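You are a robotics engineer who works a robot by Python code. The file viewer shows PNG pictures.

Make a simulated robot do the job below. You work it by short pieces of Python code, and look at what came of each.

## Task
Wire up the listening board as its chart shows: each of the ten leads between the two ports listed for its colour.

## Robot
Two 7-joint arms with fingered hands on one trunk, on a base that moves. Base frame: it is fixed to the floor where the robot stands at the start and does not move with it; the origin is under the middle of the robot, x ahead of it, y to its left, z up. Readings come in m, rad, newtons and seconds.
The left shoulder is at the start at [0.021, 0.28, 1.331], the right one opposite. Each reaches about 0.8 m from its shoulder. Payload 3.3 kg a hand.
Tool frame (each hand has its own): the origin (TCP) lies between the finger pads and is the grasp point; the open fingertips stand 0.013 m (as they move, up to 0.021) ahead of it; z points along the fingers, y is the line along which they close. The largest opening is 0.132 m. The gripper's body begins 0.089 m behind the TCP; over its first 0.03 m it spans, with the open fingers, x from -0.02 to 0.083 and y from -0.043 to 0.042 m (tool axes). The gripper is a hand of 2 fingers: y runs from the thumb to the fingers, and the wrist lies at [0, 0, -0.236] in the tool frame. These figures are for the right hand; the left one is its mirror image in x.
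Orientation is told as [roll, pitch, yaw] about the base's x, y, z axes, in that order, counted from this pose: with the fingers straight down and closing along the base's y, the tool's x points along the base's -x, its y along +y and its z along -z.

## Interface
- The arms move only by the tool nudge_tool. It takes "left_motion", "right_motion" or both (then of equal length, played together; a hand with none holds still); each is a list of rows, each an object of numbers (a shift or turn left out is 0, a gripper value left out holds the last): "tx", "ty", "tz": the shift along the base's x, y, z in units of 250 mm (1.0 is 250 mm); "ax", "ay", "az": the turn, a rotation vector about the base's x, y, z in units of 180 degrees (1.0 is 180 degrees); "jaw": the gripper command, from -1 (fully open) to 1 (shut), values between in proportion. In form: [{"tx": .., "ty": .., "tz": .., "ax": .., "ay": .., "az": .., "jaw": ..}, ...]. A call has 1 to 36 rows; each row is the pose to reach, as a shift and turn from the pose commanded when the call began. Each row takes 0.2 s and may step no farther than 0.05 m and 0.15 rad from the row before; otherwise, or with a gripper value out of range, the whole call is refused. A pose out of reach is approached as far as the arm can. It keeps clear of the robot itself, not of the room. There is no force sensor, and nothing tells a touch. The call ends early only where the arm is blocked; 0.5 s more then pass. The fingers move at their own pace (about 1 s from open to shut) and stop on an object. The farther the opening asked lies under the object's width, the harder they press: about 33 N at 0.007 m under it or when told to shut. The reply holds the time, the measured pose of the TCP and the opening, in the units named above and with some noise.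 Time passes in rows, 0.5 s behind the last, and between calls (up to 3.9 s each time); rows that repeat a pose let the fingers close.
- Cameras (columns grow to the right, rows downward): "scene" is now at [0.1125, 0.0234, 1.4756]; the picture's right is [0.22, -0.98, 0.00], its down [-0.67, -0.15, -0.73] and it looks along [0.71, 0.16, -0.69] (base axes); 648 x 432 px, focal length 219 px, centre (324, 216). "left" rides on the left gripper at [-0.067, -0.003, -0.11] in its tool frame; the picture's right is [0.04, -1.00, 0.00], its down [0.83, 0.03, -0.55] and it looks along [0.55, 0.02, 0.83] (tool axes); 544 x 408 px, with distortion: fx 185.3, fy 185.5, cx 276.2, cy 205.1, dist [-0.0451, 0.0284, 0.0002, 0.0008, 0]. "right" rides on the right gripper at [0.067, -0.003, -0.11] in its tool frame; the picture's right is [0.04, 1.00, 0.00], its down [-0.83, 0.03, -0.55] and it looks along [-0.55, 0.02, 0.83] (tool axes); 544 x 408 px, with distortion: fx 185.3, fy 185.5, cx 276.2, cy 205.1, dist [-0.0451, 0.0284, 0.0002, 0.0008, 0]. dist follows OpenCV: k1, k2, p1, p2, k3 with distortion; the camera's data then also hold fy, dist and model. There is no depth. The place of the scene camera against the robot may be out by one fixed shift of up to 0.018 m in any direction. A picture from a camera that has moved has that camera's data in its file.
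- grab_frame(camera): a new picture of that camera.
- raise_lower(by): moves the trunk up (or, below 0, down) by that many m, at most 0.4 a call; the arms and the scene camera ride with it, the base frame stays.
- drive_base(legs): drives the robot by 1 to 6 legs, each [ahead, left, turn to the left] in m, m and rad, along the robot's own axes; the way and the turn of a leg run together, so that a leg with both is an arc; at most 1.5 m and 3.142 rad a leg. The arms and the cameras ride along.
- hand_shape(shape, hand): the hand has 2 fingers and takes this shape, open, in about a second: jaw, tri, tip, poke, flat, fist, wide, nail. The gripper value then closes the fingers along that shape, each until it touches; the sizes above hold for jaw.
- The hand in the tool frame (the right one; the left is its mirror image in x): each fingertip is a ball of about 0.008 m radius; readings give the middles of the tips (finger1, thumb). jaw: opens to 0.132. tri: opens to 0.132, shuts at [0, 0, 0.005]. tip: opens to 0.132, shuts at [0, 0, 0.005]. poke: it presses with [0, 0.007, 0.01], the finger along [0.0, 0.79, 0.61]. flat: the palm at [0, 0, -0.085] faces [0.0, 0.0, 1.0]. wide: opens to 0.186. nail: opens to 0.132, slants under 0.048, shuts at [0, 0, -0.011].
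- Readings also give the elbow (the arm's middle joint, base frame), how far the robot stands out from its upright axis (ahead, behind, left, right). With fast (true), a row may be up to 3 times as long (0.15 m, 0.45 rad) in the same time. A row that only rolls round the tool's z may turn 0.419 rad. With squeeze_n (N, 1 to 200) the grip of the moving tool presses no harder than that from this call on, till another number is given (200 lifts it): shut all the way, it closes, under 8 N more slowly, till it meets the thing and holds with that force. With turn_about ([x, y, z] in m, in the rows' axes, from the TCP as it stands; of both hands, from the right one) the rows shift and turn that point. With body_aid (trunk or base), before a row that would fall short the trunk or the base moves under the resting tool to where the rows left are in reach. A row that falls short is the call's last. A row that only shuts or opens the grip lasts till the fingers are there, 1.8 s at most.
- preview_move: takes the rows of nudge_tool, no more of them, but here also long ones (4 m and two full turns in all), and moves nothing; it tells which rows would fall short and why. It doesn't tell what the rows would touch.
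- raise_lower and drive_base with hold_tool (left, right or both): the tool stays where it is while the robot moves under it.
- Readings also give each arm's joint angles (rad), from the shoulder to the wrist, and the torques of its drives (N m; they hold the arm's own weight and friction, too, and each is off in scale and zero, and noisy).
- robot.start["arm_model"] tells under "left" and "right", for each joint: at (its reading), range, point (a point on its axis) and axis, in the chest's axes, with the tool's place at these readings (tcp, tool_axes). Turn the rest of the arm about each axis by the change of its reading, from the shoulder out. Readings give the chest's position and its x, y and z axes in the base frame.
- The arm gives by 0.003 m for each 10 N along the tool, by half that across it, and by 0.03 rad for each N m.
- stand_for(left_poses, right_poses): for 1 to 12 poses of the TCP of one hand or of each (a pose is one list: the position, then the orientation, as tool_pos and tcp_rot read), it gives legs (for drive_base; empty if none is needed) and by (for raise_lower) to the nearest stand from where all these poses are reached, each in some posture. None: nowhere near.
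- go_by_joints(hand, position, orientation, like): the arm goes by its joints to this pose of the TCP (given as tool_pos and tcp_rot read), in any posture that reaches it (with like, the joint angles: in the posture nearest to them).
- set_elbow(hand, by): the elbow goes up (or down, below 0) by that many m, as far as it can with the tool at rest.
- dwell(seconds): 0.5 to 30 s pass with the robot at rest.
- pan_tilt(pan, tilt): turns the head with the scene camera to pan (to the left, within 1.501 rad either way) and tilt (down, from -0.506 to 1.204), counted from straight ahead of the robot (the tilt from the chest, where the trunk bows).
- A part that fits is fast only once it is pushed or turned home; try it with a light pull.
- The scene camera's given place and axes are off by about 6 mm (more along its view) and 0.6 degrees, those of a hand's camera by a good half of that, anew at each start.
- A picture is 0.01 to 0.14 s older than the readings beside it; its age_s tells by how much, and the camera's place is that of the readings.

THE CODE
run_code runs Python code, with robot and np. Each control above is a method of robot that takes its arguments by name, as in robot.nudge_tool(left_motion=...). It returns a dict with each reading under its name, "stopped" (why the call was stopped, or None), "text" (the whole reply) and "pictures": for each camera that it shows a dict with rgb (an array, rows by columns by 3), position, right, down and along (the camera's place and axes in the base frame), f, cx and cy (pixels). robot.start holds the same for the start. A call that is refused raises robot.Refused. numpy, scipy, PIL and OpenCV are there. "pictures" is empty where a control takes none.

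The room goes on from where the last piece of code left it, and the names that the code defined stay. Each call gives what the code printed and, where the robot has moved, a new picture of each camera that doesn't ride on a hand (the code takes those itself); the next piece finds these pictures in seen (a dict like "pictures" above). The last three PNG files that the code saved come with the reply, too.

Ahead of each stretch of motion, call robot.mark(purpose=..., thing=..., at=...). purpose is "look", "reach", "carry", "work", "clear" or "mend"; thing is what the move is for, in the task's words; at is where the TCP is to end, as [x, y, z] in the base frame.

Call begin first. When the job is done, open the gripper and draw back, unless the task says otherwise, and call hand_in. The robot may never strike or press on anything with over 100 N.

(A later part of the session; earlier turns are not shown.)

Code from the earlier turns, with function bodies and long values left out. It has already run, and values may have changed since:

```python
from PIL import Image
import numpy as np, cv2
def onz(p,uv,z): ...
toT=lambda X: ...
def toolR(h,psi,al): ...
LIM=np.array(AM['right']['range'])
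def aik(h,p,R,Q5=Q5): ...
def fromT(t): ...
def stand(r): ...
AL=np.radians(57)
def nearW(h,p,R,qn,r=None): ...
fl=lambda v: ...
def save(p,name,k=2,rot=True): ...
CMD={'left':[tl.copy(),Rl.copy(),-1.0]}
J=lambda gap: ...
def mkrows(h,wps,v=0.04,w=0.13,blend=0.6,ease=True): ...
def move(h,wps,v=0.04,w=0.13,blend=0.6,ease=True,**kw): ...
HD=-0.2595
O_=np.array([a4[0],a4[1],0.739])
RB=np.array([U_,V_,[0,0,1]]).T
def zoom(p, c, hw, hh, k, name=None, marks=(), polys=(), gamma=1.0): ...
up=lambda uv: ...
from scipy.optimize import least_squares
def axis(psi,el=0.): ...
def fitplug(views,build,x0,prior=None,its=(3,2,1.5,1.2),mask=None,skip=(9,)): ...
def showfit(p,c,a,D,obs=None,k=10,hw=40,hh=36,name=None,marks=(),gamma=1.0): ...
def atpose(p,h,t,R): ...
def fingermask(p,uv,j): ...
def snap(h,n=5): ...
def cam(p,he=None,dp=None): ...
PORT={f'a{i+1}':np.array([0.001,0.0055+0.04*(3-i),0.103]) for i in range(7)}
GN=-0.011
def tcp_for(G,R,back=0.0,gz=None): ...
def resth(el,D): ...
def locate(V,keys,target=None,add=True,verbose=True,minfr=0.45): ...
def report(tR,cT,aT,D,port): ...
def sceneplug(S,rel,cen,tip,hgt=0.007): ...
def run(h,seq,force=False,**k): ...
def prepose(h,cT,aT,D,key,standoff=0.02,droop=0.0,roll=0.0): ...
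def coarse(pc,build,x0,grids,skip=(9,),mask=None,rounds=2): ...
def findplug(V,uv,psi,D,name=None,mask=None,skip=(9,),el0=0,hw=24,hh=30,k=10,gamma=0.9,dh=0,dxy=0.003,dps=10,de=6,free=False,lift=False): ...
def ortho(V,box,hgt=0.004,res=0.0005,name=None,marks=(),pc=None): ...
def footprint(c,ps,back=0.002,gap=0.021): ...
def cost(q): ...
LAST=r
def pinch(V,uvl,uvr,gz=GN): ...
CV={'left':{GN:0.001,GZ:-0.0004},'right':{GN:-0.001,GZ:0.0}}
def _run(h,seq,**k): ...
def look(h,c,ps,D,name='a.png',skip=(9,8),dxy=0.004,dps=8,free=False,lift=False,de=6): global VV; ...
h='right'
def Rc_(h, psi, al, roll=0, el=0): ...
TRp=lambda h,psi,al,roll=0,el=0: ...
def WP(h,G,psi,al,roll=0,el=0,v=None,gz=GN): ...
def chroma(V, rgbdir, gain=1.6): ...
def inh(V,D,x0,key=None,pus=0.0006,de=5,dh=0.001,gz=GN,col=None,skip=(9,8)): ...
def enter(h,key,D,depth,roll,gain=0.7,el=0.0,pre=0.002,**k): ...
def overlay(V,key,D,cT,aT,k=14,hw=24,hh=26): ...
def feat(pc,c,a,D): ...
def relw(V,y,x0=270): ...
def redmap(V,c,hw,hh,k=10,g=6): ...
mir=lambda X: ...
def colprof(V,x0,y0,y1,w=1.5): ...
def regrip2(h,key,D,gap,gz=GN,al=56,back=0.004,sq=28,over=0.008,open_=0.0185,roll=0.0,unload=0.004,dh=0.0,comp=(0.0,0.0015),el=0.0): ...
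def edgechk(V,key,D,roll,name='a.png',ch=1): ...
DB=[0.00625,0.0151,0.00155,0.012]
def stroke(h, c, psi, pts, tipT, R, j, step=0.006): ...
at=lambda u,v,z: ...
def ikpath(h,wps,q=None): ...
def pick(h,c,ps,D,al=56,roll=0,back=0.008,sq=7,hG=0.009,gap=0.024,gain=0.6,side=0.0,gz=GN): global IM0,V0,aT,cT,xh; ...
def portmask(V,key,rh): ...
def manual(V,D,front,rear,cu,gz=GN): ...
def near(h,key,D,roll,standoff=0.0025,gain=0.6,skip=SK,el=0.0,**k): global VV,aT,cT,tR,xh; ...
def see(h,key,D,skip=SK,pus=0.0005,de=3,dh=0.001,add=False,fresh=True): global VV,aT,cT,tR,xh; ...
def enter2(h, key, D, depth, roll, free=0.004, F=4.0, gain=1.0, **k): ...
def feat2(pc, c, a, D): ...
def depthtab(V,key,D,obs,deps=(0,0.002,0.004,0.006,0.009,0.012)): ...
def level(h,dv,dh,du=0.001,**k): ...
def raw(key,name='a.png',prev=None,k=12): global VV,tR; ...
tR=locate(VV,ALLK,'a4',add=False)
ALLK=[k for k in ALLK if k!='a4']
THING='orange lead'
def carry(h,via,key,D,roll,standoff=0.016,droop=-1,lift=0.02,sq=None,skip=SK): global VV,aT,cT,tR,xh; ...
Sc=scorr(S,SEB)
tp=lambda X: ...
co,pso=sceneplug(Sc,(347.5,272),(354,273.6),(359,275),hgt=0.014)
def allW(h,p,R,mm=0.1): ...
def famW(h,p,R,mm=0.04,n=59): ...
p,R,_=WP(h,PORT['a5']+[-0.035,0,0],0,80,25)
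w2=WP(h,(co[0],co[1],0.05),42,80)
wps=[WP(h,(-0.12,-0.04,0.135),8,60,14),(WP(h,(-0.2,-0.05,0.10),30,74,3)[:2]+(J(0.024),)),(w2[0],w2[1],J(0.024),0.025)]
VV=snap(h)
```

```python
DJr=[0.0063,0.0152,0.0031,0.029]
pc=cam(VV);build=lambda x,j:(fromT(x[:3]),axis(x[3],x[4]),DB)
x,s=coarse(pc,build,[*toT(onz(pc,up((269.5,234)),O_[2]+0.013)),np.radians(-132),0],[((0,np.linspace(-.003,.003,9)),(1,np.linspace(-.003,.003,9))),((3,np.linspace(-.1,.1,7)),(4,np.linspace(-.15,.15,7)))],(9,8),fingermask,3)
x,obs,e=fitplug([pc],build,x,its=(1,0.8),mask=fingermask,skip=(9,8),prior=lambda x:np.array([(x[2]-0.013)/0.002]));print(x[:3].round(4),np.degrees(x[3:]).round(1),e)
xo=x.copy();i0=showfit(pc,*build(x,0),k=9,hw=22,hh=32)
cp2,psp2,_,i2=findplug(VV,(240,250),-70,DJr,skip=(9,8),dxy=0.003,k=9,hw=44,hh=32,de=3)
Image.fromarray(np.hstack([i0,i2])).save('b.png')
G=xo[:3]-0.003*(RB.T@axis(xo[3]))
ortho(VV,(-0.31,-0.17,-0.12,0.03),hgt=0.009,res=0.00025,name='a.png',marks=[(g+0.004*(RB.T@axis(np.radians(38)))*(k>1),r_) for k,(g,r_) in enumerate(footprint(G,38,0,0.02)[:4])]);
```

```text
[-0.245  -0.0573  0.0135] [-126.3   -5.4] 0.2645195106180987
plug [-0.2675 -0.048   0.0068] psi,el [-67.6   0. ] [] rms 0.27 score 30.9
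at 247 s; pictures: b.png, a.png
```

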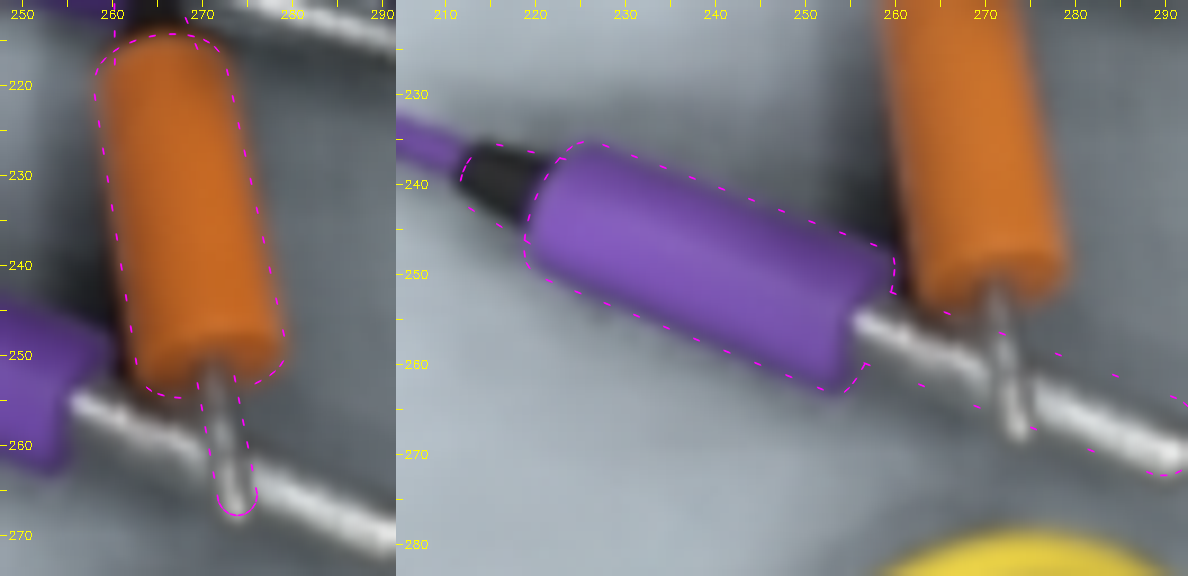

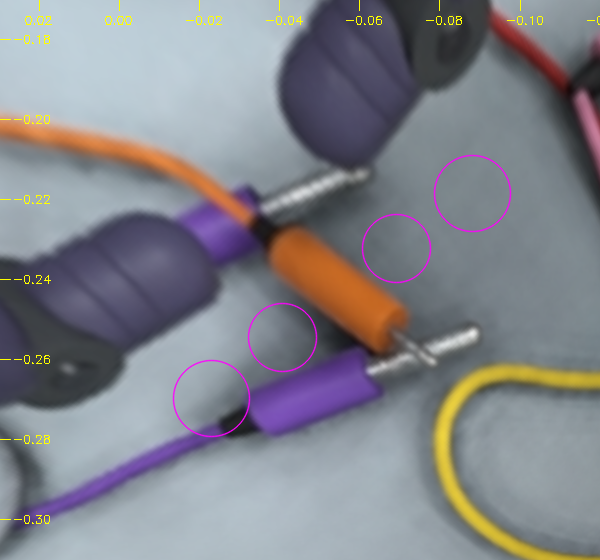

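```python
G=xo[:3]-0.005*(RB.T@axis(xo[3]));G[2]=0.0142;R1=TRp(h,39,82);l=np.array([-np.sin(np.radians(39)),np.cos(np.radians(39)),0])
err=VV['tool'][0]-CMD[h][0];err[2]=0;pg=tcp_for(G-CV[h][GN]*l,R1,gz=GN)-0.6*err;z=np.array([0,0,1.]);j=J(0.021)
seq=mkrows(h,[(pg+0.012*z,R1,j,0.015)],ease=False)+[(pg+0.005*z,R1,j),(pg,R1,j),(pg,R1,1.0),(pg,R1,1.0)]
robot.mark(purpose='mend',thing=THING,at=fl(pg))
r=run(h,seq,squeeze_n=7);V1_=snap(h,2);assert r[h+'_finger_gap']>0.007
lay=np.array([-0.163,0.0,0.0105]);wl=WP(h,lay,138,82)
wps=[(pg+0.022*z,R1,None,0.012),WP(h,(-0.205,-0.03,0.045),90,82,v=0.025),WP(h,lay+[0,0,0.018],138,82,v=0.025)]
robot.mark(purpose='mend',thing=THING,at=fl(wl[0]))
seq=mkrows(h,wps)+[(wl[0]+0.009*z,wl[1],1.0),(wl[0]+0.003*z,wl[1],1.0),(wl[0],wl[1],1.0)]
r=run(h,seq);V2_=snap(h,2)
Image.fromarray(np.hstack([zoom(v,(271,205),30,36,8,gamma=0.7) for v in(V1_,V2_)])).save('a.png');save(V2_,'b.png',2)
```

```text
t=249.4 rows=6 T=[-0.2414 -0.0513  0.0035] err(mm)=[ 0.1 -0.3  0.2] rot=[ 0.003 -0.002  0.   ] gap=0.0099 q=[-0.19, 1.595, -0.77, 1.908, -0.468, -0.281, 0.18]
t=253.7 rows=20 T=[-0.1645  0.0002 -0.0012] err(mm)=[-0.4 -0.8 -0.8] rot=[ 0.001 -0.001 -0.001] gap=0.0083 q=[0.478, 1.148, -0.71, 1.203, -1.274, -0.143, -1.874]
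at 254 s; pictures: scene, a.png, b.png
```

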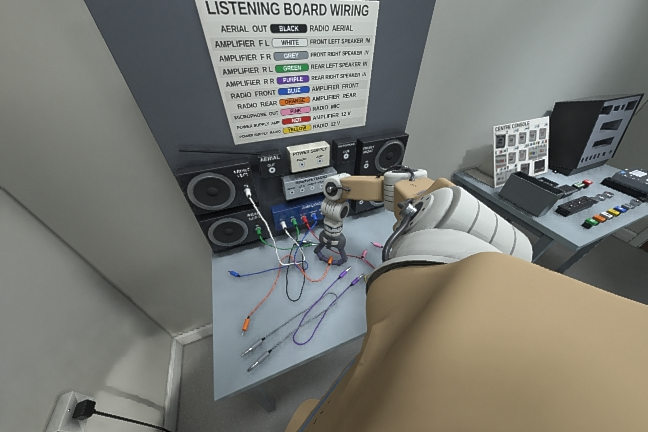

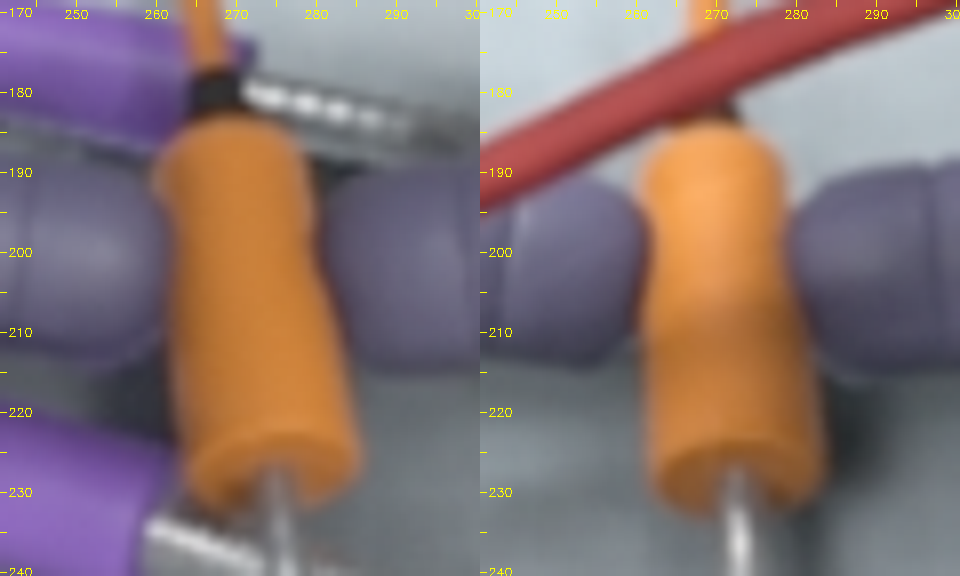

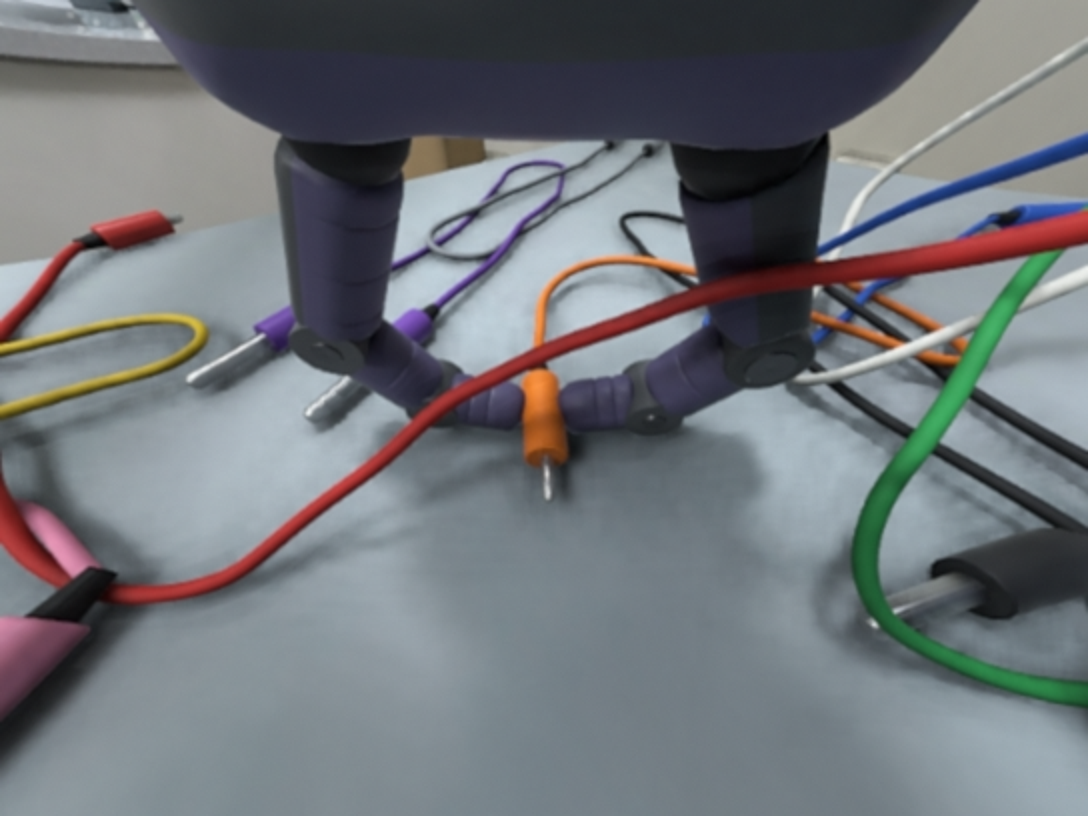

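```python
p0,R0g,_=CMD[h];j=J(0.023)
w2=WP(h,(-0.166,0.003,0.032),-41,80)
wps=[(p0+0.018*z,R0g,j,0.015),WP(h,(-0.185,0.015,0.06),110,85),WP(h,(-0.195,0.02,0.07),48,88),WP(h,(-0.185,0.015,0.06),-15,84),(w2[0],w2[1],j,0.02)]
ikpath(h,wps)
keep=CMD[h];CMD[h]=[p0,R0g,j];seq=[(p0,R0g,j)]+mkrows(h,wps,w=0.145);CMD[h]=keep
robot.mark(purpose='mend',thing=THING,at=fl(w2[0]))
r=run(h,seq)
c,ps,el,im=look(h,np.array([-0.159,-0.003,0.007]),-41,DB,dxy=0.005,de=3);save(VV,'b.png',2)
```

```text
[-0.164  0.001  0.018] [ 0.7   1.23 -1.05  1.29 -1.2  -0.02 -1.75] margin 0.27 elbow [-0.29 -0.13  0.4 ]
[-0.185  0.016  0.049] [ 0.77  1.37 -1.15  1.66 -1.14 -0.11 -1.01] margin 0.33 elbow [-0.29 -0.15  0.43]
[-0.195  0.02   0.059] [ 0.9   1.38 -1.29  1.8  -1.17 -0.21  0.22] margin 0.3 elbow [-0.29 -0.15  0.44]
[-0.184  0.015  0.049] [ 0.97  1.36 -1.42  1.81 -1.13 -0.33  1.35] margin 0.34 elbow [-0.29 -0.14  0.44]
[-0.165  0.002  0.021] [ 1.    1.26 -1.52  1.66 -1.1  -0.38  1.76] margin 0.37 elbow [-0.28 -0.12  0.42]
t=260.0 rows=26 T=[-0.1648  0.003   0.021 ] err(mm)=[-0.3  1.2 -0.2] rot=[-0.     0.005 -0.002] gap=0.0216 q=[0.447, 1.185, -0.726, 1.62, -1.337, -0.536, 1.646]
plug [-0.1663 -0.009   0.0069] psi,el [-32.5  -0.6] [] rms 0.17 score 12.1
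at 260 s; pictures: scene, a.png, b.png
```

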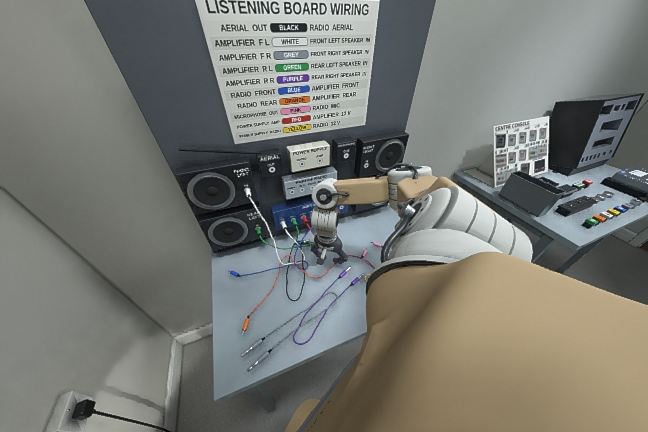

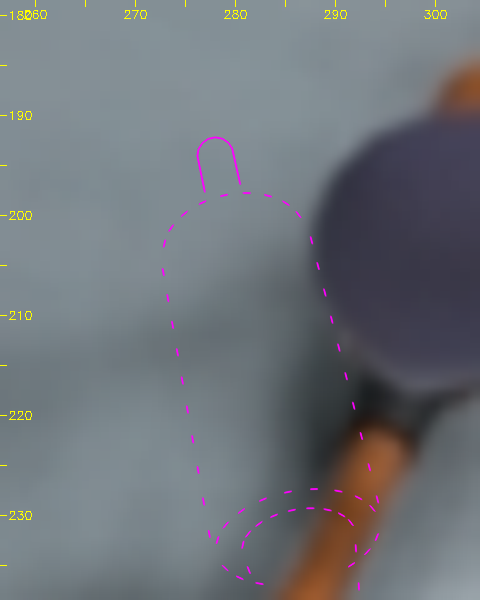

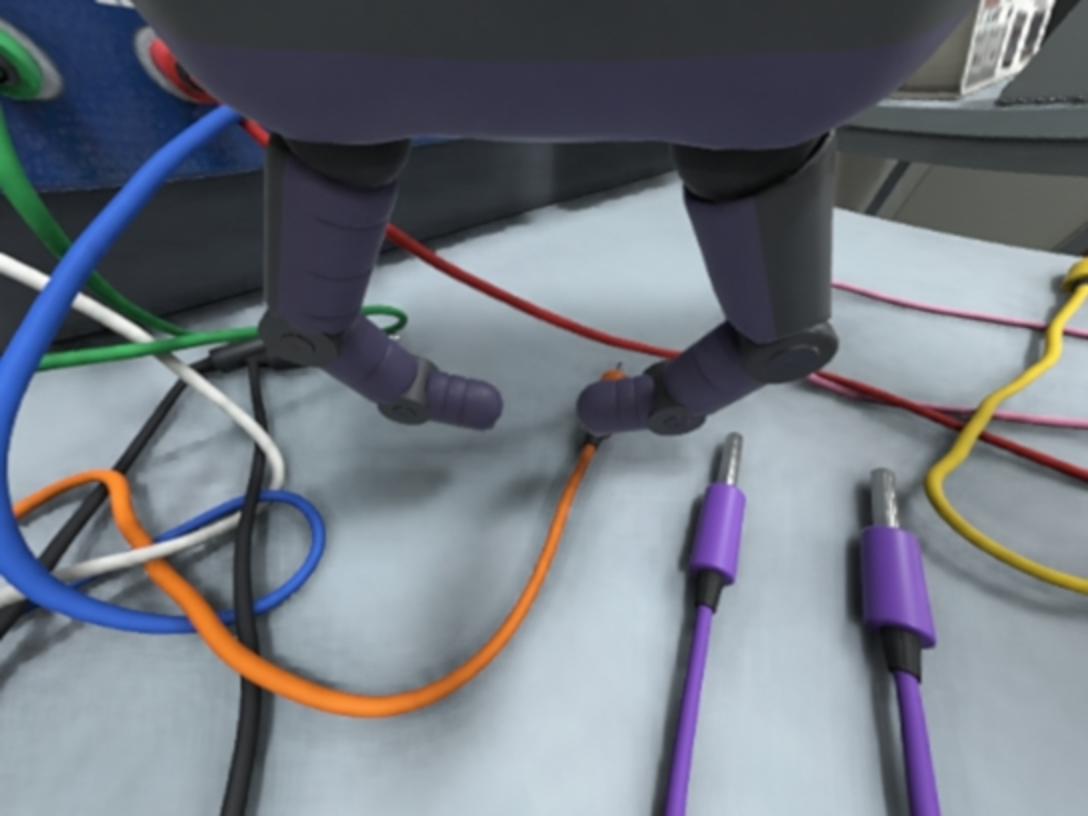

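```python
zoom(VV,(305,203),26,30,12,'b.png',gamma=0.6)
pc=cam(VV);A_=toT(onz(pc,up((295.5,223.5)),O_[2]+0.0067));B_=toT(onz(pc,up((310,181.3)),O_[2]+0.0067));print(A_,B_,np.linalg.norm(B_-A_),np.degrees(np.arctan2(*(B_-A_)[[1,0]])))
a=(B_-A_)/np.linalg.norm(B_-A_);c=A_+0.024*a;ps=np.degrees(np.arctan2(a[1],a[0]))
cp1,psp1,_,_=findplug(VV,(359,266),-64,DJr,skip=(9,8),dxy=0.004,de=3)
ortho(VV,(-0.26,-0.10,-0.09,0.07),hgt=0.0067,res=0.00025,name='a.png',marks=[(g+0.004*a*(k>1),r_) for k,(g,r_) in enumerate(footprint(c,ps,0.008,0.022)[:4])]);
p,R,_=WP(h,c,ps,80);famW(h,p,R)
```

```text
[-0.1771 -0.0121  0.0067] [-0.1504 -0.0577  0.0067] 0.052788664332717034 -59.6043693063442
plug [-0.2264 -0.0203  0.007 ] psi,el [-65.4   0.7] [] rms 0.22 score 50.2
   0.54 [ 1.28  1.24 -2.03  1.55 -0.9  -0.24  2.06] [-0.27 -0.11  0.44]
   0.42 [ 0.87  1.26 -1.45  1.52 -1.05 -0.33  1.95] [-0.28 -0.13  0.41]
   0.32 [ 0.04  0.21  0.64  1.63  0.   -1.69 -0.47] [-0.45 -0.02  0.2 ]
   0.31 [ 0.1   0.19  0.81  1.6  -0.55 -1.7  -0.1 ] [-0.45 -0.01  0.2 ]
   0.31 [ 0.03  0.27  0.46  1.6   0.55 -1.7  -0.84] [-0.44 -0.03  0.21]
   0.28 [ 0.08  0.34  0.3   1.52  1.05 -1.72 -1.2 ] [-0.43 -0.03  0.21]
   0.28 [ 0.19  0.21  0.95  1.5  -1.1  -1.73  0.29] [-0.42  0.    0.21]
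   0.27 [ 0.46  1.21 -0.86  1.48 -1.2  -0.46  1.83] [-0.3  -0.13  0.38]
   0.23 [ 1.06 -0.    1.7   1.48  1.2  -0.46 -2.77] [-0.32  0.16  0.33]
   0.07 [ 0.18  1.05 -0.29  1.42 -1.4  -0.67  1.68] [-0.33 -0.13  0.34]
at 260 s; pictures: b.png, a.png
```

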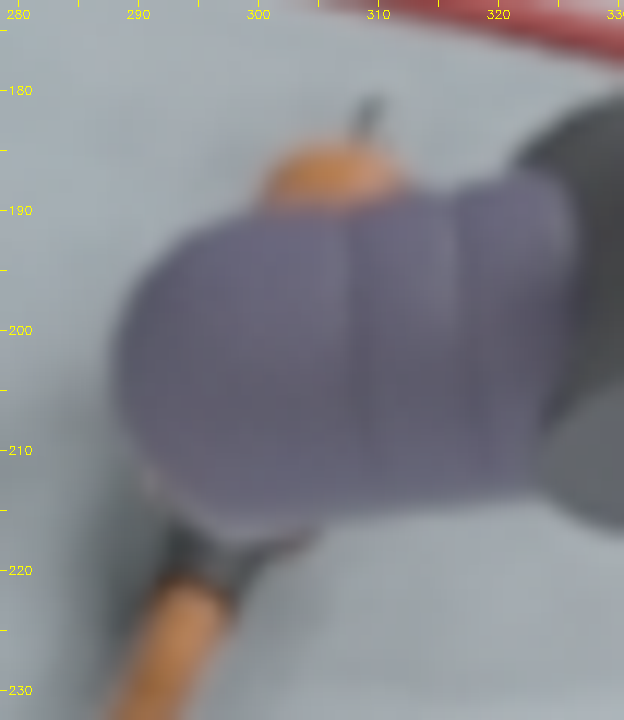

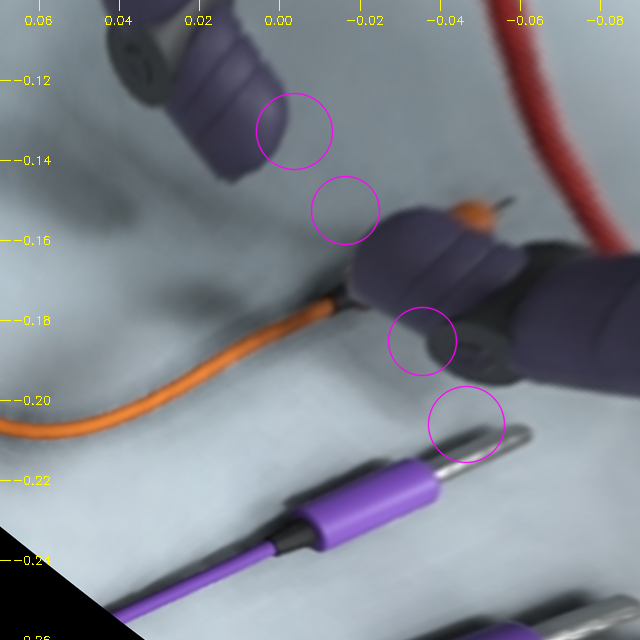

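```python
w2=WP(h,c-0.008*a+[0,0,0.0165],-56,80);robot.mark(purpose='mend',thing=THING,at=fl(w2[0]))
r=move(h,[(w2[0],w2[1],J(0.0205))],v=0.015,ease=False)
c,ps,el,im=look(h,c,ps,DB,dxy=0.003,de=2,dps=5,name=None)
assert abs(ps+60)<6
def pick(h,c,ps,D,al=80,roll=0,back=0.008,sq=20,hG=0.0095,gap=0.022,gain=0.6,side=0.0,gz=GN,dps=0,lift=0.02):
    R=TRp(h,ps+dps,al,roll);a=RB.T@axis(np.radians(ps));l=np.array([-a[1],a[0],0]);G=np.array(c,float)-back*a-(CV[h][gz]-side)*l;G[2]=hG
    err=VV['tool'][0]-CMD[h][0];err[2]=0;pg=tcp_for(G,R,gz=gz)-gain*err;j=J(gap);z=np.array([0,0,1.])
    seq=mkrows(h,[(pg+0.008*z,R,j,0.012)],ease=False)+[(pg+0.003*z,R,j),(pg,R,j),(pg,R,1.0),(pg,R,1.0)]
    robot.mark(purpose='reach',thing=THING,at=fl(pg))
    r=run(h,seq,squeeze_n=sq);print(r[h+'_joint torques']);return r
r=pick(h,c,ps,DB,gap=0.0205,side=0.001,dps=2);V0=snap(h,2)
p0,R0g,_=CMD[h];aw=axis(np.radians(ps))
robot.mark(purpose='carry',thing=THING,at=fl(p0+0.02*z))
r=run(h,[(p0+s*z-0.3*s*aw,R0g,1.0) for s in(0.004,0.011,0.02)]);V1_=snap(h,2)
Image.fromarray(np.hstack([cv2.resize(im,(460,576))]+[zoom(v,(271,197),26,36,8,gamma=0.7) for v in(V0,V1_)])).save('a.png')
```

```text
t=261.0 rows=3 T=[-0.1696 -0.0282  0.0132] err(mm)=[-1.7 -0.7  0.8] rot=[ 0.001  0.001 -0.   ] gap=0.0213 q=[0.372, 1.223, -0.698, 1.581, -1.297, -0.496, 1.836]
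plug [-0.1675 -0.0361  0.007 ] psi,el [-62.4  -0.9] [] rms 0.16 score 28.5
t=263.5 rows=5 T=[-0.1668 -0.0274 -0.0012] err(mm)=[0.6 1.6 0.1] rot=[0.002 0.003 0.006] gap=0.0056 q=[0.377, 1.182, -0.705, 1.501, -1.274, -0.508, 1.843]
[8.88, 14.67, 4.39, 1.72, 0.0, 0.01, -0.11]
t=264.5 rows=3 T=[-0.1706 -0.0226  0.0194] err(mm)=[-0.4  1.1  0.7] rot=[0.002 0.001 0.006] gap=0.0056 q=[0.429, 1.222, -0.737, 1.587, -1.335, -0.487, 1.936]
at 265 s; pictures: scene, a.png
```

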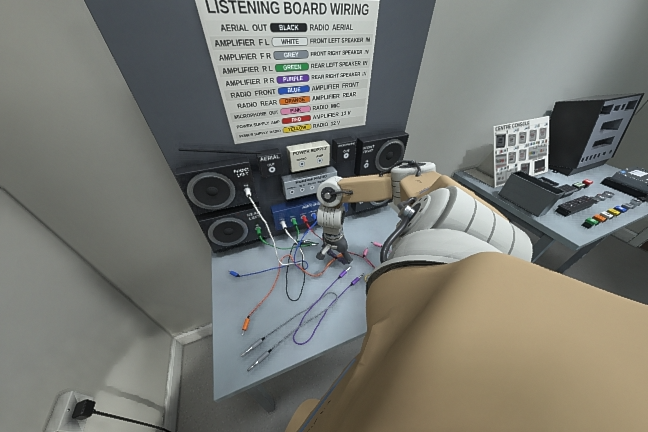

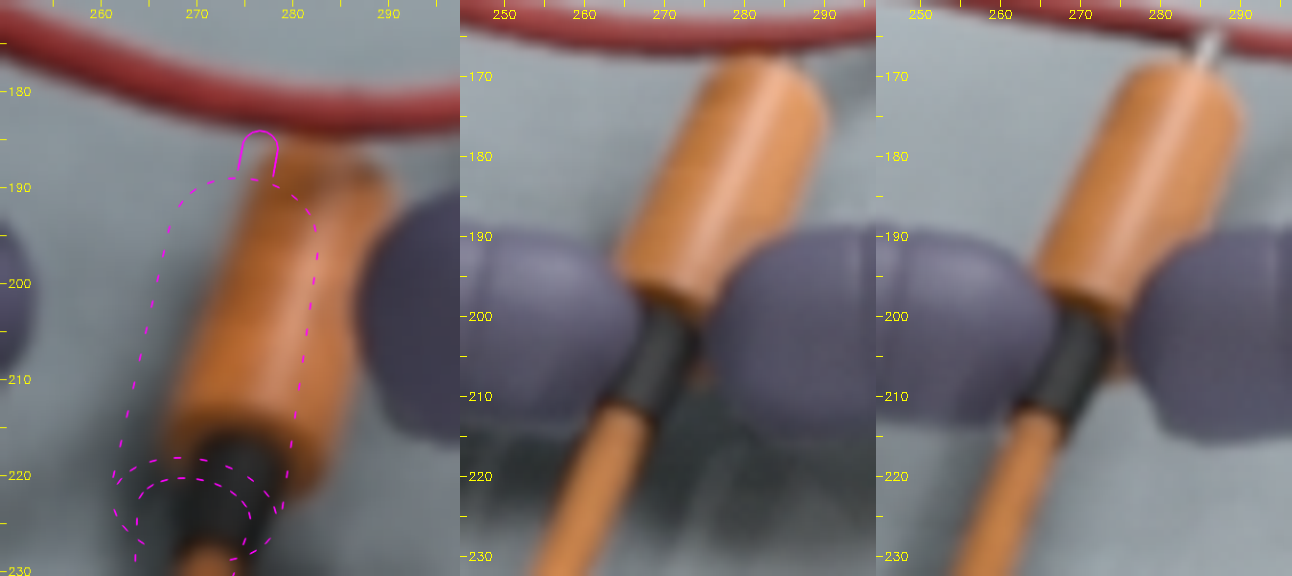

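```python
c0,ps0,el0,i0=findplug(V0,(277,184),-76,DB,skip=(9,8,3,4),dxy=0.003,de=3,mask=fingermask,k=9,hw=26,hh=34)
t,R=V0['tool'];Rn=toolR(h,HD,np.radians(57));cT=R.T@(fromT(c0)-t);aT=R.T@axis(np.radians(ps0),np.radians(el0))
def tox(cT,aT,h,gz=GN):
    Rn=toolR(h,HD,np.radians(57));c=RB.T@Rn@(cT-[0,0,gz]);a=RB.T@Rn@aT;return np.r_[c,np.arctan2(a[1],a[0]),np.arcsin(a[2])]
xh=tox(cT,aT,h);print(cT*1e3,aT,xh[:3]*1e3,np.degrees(xh[3:]))
cT,aT,xh,i1=inh(V1_,DB,xh,pus=0.0007,de=3,dh=0.001,skip=(9,8));print(cT*1e3,aT)
Image.fromarray(np.hstack([i0[:600],i1[:600]])).save('a.png')
for ro in(15,25):
    pw,Rw=prepose(h,cT,aT,DB,'a5',0.0,roll=np.radians(ro));print(toT(pw),'tilt',np.degrees(np.arcsin(-Rw[2,2])),'wrist',toT(pw-0.2364*Rw[:,2]));famW(h,pw,Rw,0.3)
```

```text
plug [-0.162  -0.0442  0.0071] psi,el [-76.5   1.3] [] rms 0.11 score 24.4
[-17.7932  -4.901   -5.0046] [-0.9486 -0.2833  0.141 ] [18.188  -4.901   4.6627] [-17.9905  23.4791]
in hand: c(mm) [15.04 -4.44  4.2 ] yaw,el [-19.2   23.59] rms 0.32 score 36.5
[-14.9024  -4.4359  -6.3336] [-0.9438 -0.3013  0.1358]
[-0.0413 -0.0343  0.0948] tilt 70.91780728237082 wrist [-0.0725 -0.105   0.3182]
   0.62 [ 1.46  1.35 -1.94  1.02 -0.85  0.43  0.22] [-0.28 -0.13  0.46]
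   0.42 [ 1.08  1.33 -1.35  0.93 -1.05  0.31  0.05] [-0.28 -0.13  0.44]
[-0.0413 -0.0329  0.0953] tilt 61.528221938901716 wrist [-0.0721 -0.1413  0.3031]
   0.72 [ 1.24  1.36 -1.76  0.9  -0.75  0.66  0.18] [-0.28 -0.14  0.45]
   0.42 [ 0.96  1.29 -1.23  0.72 -1.05  0.54 -0.1 ] [-0.28 -0.13  0.43]
   0.31 [ 0.67  0.71  1.45  0.63 -1.15 -1.7  -1.39] [-0.29 -0.06  0.32]
   0.3 [ 1.56  1.36 -2.27  0.98 -0.5   0.71  0.39] [-0.28 -0.14  0.46]
at 265 s; pictures: a.png
```

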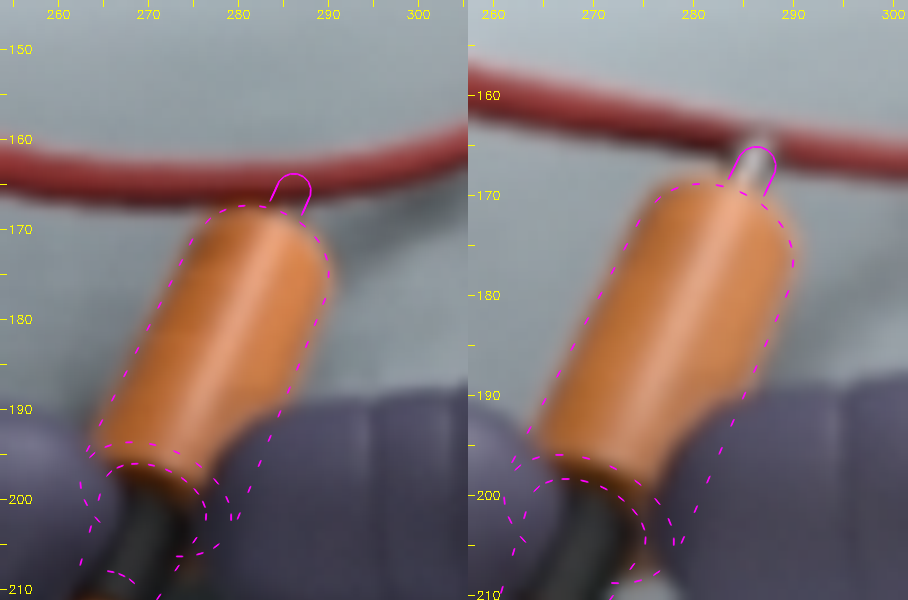

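```python
p0,R0g,_=CMD[h];G0=toT(p0+GN*R0g[:,2]);print(G0)
Gd=np.array([-0.176,-0.020,0.0095]);wd=WP(h,Gd,-48,80);wd2=WP(h,Gd-0.004*(RB.T@axis(np.radians(-66))),-65,80)
robot.mark(purpose='mend',thing=THING,at=fl(wd2[0]))
seq=mkrows(h,[(wd[0]+0.007*z,wd[1],None,0.01)],ease=False)+[(wd[0]+0.002*z,wd[1],1.0),(wd[0],wd[1],1.0),(wd[0],wd[1],J(0.0155))]
keep=CMD[h];CMD[h]=[wd[0],wd[1],J(0.0155)];seq+=mkrows(h,[(wd2[0]+0.0005*z,wd2[1],None)],ease=False);CMD[h]=keep
r=run(h,seq)
VV=snap(h);zoom(VV,(271,197),40,40,10,'a.png',gamma=0.7);
```

```text
[-0.1711 -0.022   0.0295]
t=268.0 rows=8 T=[-0.1779 -0.0179 -0.0017] err(mm)=[-1.1  0.2 -0.9] rot=[-0.003  0.002  0.002] gap=0.0157 q=[0.412, 1.159, -0.74, 1.532, -1.319, -0.529, 1.997]
at 268 s; pictures: scene, a.png
```

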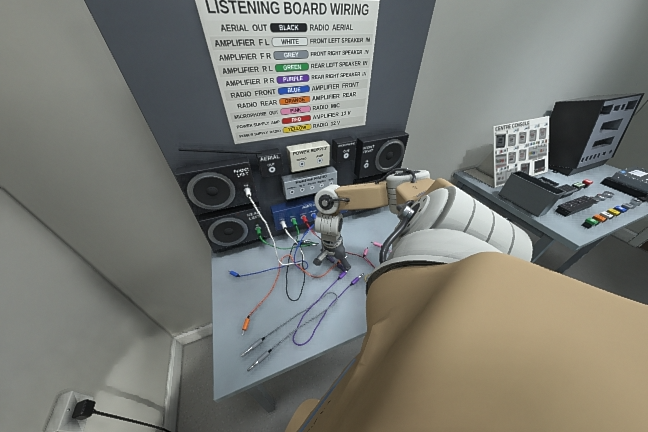

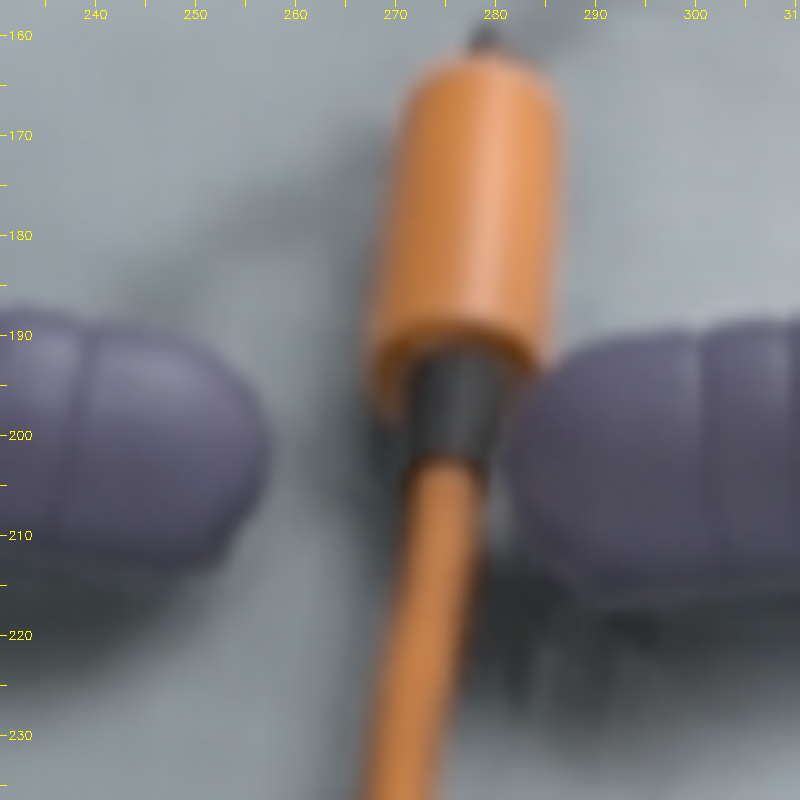

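```python
c,ps,el,im=findplug(VV,(277.5,178),-68,DB,skip=(9,8,3,4),dxy=0.003,de=2,mask=fingermask,k=8,hw=26,hh=36)
t,R=VV['tool'];a=RB.T@axis(np.radians(ps));G=toT(t+GN*R[:,2]);print('pinch behind centre',(c-G)@a,'lateral',(c-G)@[-a[1],a[0],0],'h',G[2])
assert abs(ps+68)<6 and 0.017<(c-G)@a<0.026
l=np.array([-a[1],a[0],0]);Gn=c-0.0202*a-CV[h][GN]*l+0.002*l;Gn[2]=0.009;R1=TRp(h,ps,80)
err=t-CMD[h][0];err[2]=0;pg=tcp_for(Gn,R1,gz=GN)-0.6*err;j=CMD[h][2]
robot.mark(purpose='mend',thing=THING,at=fl(pg))
r=run(h,[(pg,R1,j),(pg,R1,1.0),(pg,R1,1.0)],squeeze_n=18);V0=snap(h,2)
aw=axis(np.radians(ps));robot.mark(purpose='carry',thing=THING,at=fl(pg+0.02*z))
r=run(h,[(pg+s*z-0.4*s*aw,R1,1.0) for s in(0.004,0.011,0.02)]);V1_=snap(h,3)
Image.fromarray(np.hstack([im]+[zoom(v,(271,190),26,36,8,gamma=0.7) for v in(V0,V1_)])).save('a.png')
```

```text
plug [-0.1727 -0.0399  0.007 ] psi,el [-67.7   1.1] [] rms 0.11 score 35.1
pinch behind centre 0.024010371390919168 lateral -0.004042072593959931 h 0.0091300479083809
t=269.1 rows=3 T=[-0.1771 -0.0207 -0.0021] err(mm)=[-0.5  1.2 -0.3] rot=[ 0.     0.002 -0.002] gap=0.0036 q=[0.41, 1.157, -0.733, 1.511, -1.323, -0.52, 2.03]
t=270.2 rows=3 T=[-0.1803 -0.0143  0.0168] err(mm)=[-0.7  0.2 -1.4] rot=[-0.002  0.004 -0.002] gap=0.0011 q=[0.476, 1.189, -0.778, 1.588, -1.384, -0.497, 2.121]
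at 270 s; pictures: scene, a.png
```

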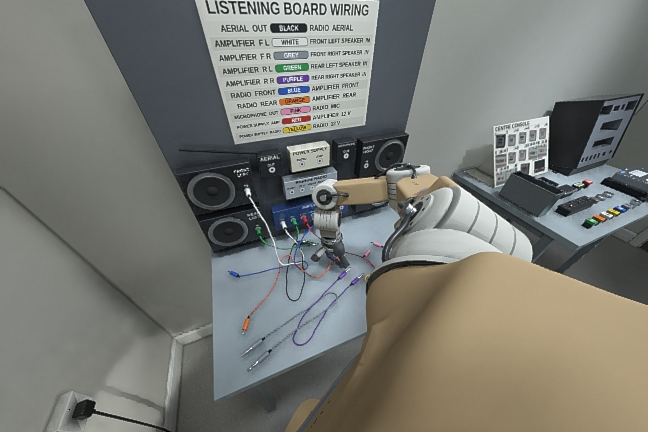

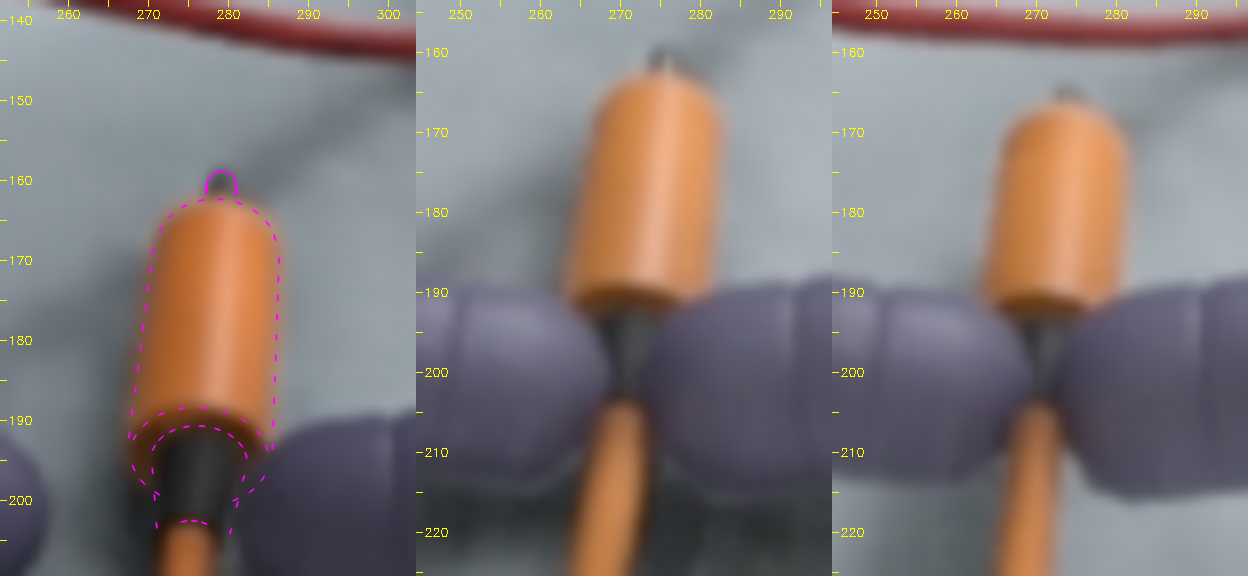

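```python
c0,ps0,el0,i0=findplug(V0,(273.5,178),-70,DB,skip=(9,8,7,3,4),dxy=0.003,de=2,mask=fingermask,k=8,hw=22,hh=36)
def handview(V,al=None,gz=GN):
    al=AL if al is None else al;h=V['hand'];Rn=toolR(h,HD,np.radians(al));t=fromT([0,0,0])-Rn[:,2]*gz
    return atpose(V,h,t,Rn),t,Rn
AL=80
def tox(cT,aT,h,gz=GN):
    Rn=toolR(h,HD,np.radians(AL));c=RB.T@Rn@(cT-[0,0,gz]);a=RB.T@Rn@aT;return np.r_[c,np.arctan2(a[1],a[0]),np.arcsin(a[2])]
t,R=V0['tool'];cT=R.T@(fromT(c0)-t);aT=R.T@axis(np.radians(ps0),np.radians(el0));xh=tox(cT,aT,h);print(xh[:3]*1e3,np.degrees(xh[3:]))
x0=xh.copy();x0[2]-=0.002;x0[4]-=np.radians(4)
cT,aT,xh,IM0=inh(V1_,DB,x0,pus=0.0007,de=5,dh=0.0015,skip=(9,8,7,3))
Image.fromarray(np.hstack([i0[:576],IM0[:576]])).save('a.png')
pw,Rw=prepose(h,cT,aT,DB,'a5',0.0,roll=np.radians(22));print(toT(pw),'tilt',np.degrees(np.arcsin(-Rw[2,2])),'wrist',toT(pw-0.2364*Rw[:,2]));famW(h,pw,Rw,0.3)
```

```text
plug [-0.1715 -0.0397  0.0076] psi,el [-70.6  -3.3] [] rms 0.15 score 27.5
[21.6584 -2.1517 -0.297 ] [-2.7847 -3.3653]
in hand: c(mm) [21.38 -1.49 -2.84] yaw,el [-2.24 -9.65] rms 0.18 score 30.4
[-0.0446 -0.0316  0.0928] tilt 60.26414852998527 wrist [-0.123  -0.1188  0.2981]
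   0.97 [ 0.06  1.55 -0.61  1.37 -0.5   0.23  0.63] [-0.32 -0.18  0.46]
   0.82 [-0.32  1.46 -0.08  1.34 -0.65  0.18  0.52] [-0.33 -0.19  0.44]
   0.37 [-0.78  1.77 -0.14  1.4  -0.1   0.29  0.91] [-0.3  -0.16  0.5 ]
   0.35 [ 1.62  1.56 -2.21  1.37 -0.45  0.24  0.66] [-0.32 -0.18  0.47]
at 270 s; pictures: a.png
```

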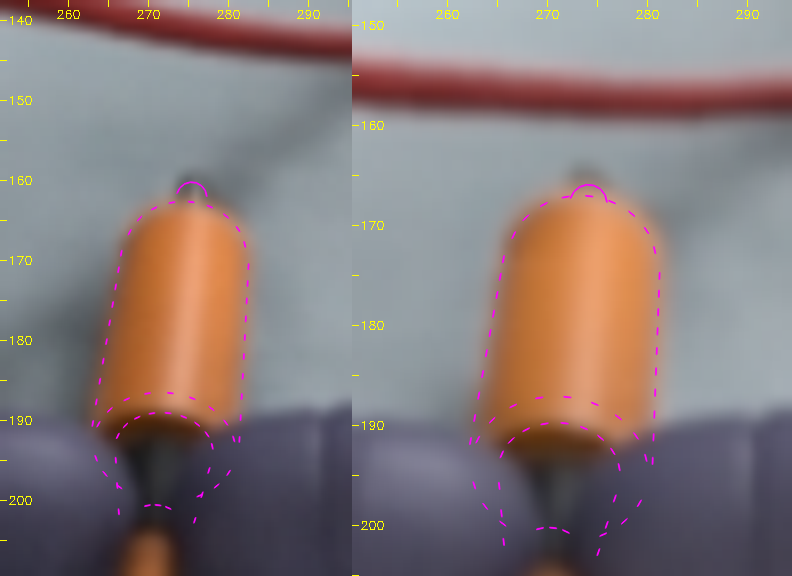

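```python
def fingermask(p,uv,j):
    q=np.clip(np.round(uv).astype(int),0,[543,407]);m=p.get('_fm2')
    if m is None:
        I=p['rgb'];pur=(I[...,2]>I[...,1]+6)&(I[...,0]>I[...,1]-3)&(I[...,2]-I[...,1]<45)&(I.max(2)<150)
        m=p['_fm2']=cv2.dilate(cv2.morphologyEx(pur.astype(np.uint8),cv2.MORPH_OPEN,np.ones((3,3))),cv2.getStructuringElement(cv2.MORPH_ELLIPSE,(3,3)))
    return 1.0-m[q[:,1],q[:,0]]
def manual(V,D,obs,cu,gz=GN,refine=True,key=None,skip=(9,8,7,3),pus=0.0005):
    pc,t,Rn=handview(V,gz=gz)
    x=least_squares(lambda x:feat2(pc,fromT([cu,x[0],x[1]]),axis(x[2],x[3]),D)-obs,[0,-0.003,0,0],x_scale=[1e-3,1e-3,.02,.02],jac='3-point').x;x=np.r_[cu,x]
    print('manual c(mm)',(x[:3]*1e3).round(2),'yaw,el',np.degrees(x[3:]).round(2))
    if refine:
        m=fingermask if key is None else portmask(V,key,D[2]+0.0005)
        x,obs_,e=fitplug([pc],lambda x,j:(fromT(x[:3]),axis(x[3],x[4]),D),x,mask=m,prior=lambda x:np.array([(x[0]-cu)/pus]),skip=skip,its=(0.8,0.7))
        print('refined c(mm)',(x[:3]*1e3).round(2),'yaw,el',np.degrees(x[3:]).round(2),'rms',round(e,2))
    return Rn.T@(fromT(x[:3])-t),Rn.T@axis(x[3],x[4]),x,showfit(pc,fromT(x[:3]),axis(x[3],x[4]),D,k=9,hw=22,hh=32,gamma=0.8)
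pc=cam(V0);x=least_squares(lambda x:feat2(pc,fromT([x[0],x[1],resth(x[3],DB)]),axis(x[2],x[3]),DB)-[275,162.6,272,189],[-0.172,-0.039,-1.2,0.01],x_scale=[1e-3,1e-3,.02,.02],jac='3-point').x
t,R=V0['tool'];xh=tox(R.T@(fromT([x[0],x[1],resth(x[3],DB)])-t),R.T@axis(x[2],x[3]),h);print(xh[:3]*1e3,np.degrees(xh[3:]))
_,_,_,i0=manual(V0,DB,[275,162.6,272,189],xh[0])
cT,aT,xh,IM0=manual(V1_,DB,[274.2,166.2,271.3,190.6],xh[0])
Image.fromarray(np.hstack([i0,IM0])).save('a.png')
pw,Rw=prepose(h,cT,aT,DB,'a5',0.0,roll=np.radians(22));print(toT(pw),'tilt',np.degrees(np.arcsin(-Rw[2,2])),'wrist',toT(pw-0.2364*Rw[:,2]))
```

```text
[21.6443 -2.2664 -0.9748] [-3.1918  0.7029]
manual c(mm) [21.64 -2.27 -0.97] yaw,el [-3.19  0.7 ]
refined c(mm) [21.81 -2.07 -1.12] yaw,el [-3.2   0.63] rms 0.11
manual c(mm) [21.64 -1.79 -3.65] yaw,el [-3.05 -2.77]
refined c(mm) [21.69 -1.46 -3.74] yaw,el [-2.3  -4.18] rms 0.1
[-0.046  -0.0327  0.0952] tilt 63.53823979957583 wrist [-0.1028 -0.1214  0.3069]
at 270 s; pictures: a.png
```

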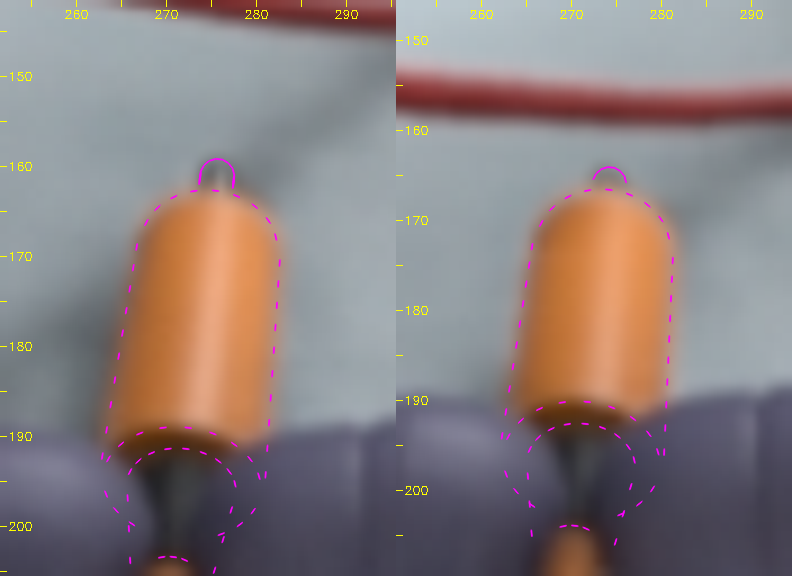

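```python
def carry(h,via,key,D,roll,standoff=0.014,droop=0,lift=0.0,sq=None,skip=(9,8,7,3)):
    global VV,tR,cT,aT,xh
    pw,Rw=prepose(h,cT,aT,D,key,standoff,droop=droop,roll=np.radians(roll))
    robot.mark(purpose='carry',thing=THING,at=fl(pw))
    p,R,_=CMD[h];kw={} if sq is None else dict(squeeze_n=sq)
    r=move(h,([(p+[0,0,lift],R,None,0.012)] if lift else [])+list(via)+[(pw+[0,0,0.001],Rw,None,0.015)],**kw)
    VV=snap(h);tR=locate(VV,ALLK,key)
    cT,aT,xh,im1=inh(VV,D,xh,key=key,de=6,dh=0.002,skip=skip);report(tR,cT,aT,D,PORT[key]);print('actual-cmd',(RB.T@(tR[0]-CMD[h][0])*1e3).round(2))
    Image.fromarray(np.hstack([IM0[:576],im1[:576],zoom(VV,(271,184),22,32,9,gamma=0.7)])).save('a.png');save(VV,'b.png',2);return r
via=[WP(h,(-0.187,-0.005,0.065),-52,78,0,v=0.025),WP(h,(-0.15,-0.03,0.115),-15,76,12,v=0.025)]
ikpath(h,via)
r=carry(h,via,'a5',DB,22)
```

```text
[-0.186 -0.007  0.054] [ 0.86  1.31 -1.25  1.81 -1.34 -0.45  2.08] margin 0.13 elbow [-0.28 -0.13  0.42]
[-0.147 -0.029  0.105] [ 0.83  1.71 -1.34  1.94 -0.75 -0.24  1.16] margin 0.57 elbow [-0.34 -0.2   0.5 ]
t=273.6 rows=15 T=[-0.0575 -0.0321  0.0952] err(mm)=[ 2.4  0.8 -1. ] rot=[0.006 0.002 0.   ] gap=0.0004 q=[0.422, 1.557, -0.918, 1.34, -0.639, 0.305, 0.593]
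  r1 fr=1.00 d=[ 0.91 -0.13];  a5 fr=0.90 d=[1.12 0.16];  a6 fr=1.00 d=[1.35 0.12];
in hand: c(mm) [21.24 -2.43 -1.81] yaw,el [-3.12 -9.53] rms 0.13 score 37.1
tip-port mm (u,v,h) [-12.64  -2.38  -1.3 ] yaw,el [ 1.25 -5.36] tilt 63.4
actual-cmd [ 2.   -1.11 -1.09]
at 274 s; pictures: scene, a.png, b.png
```

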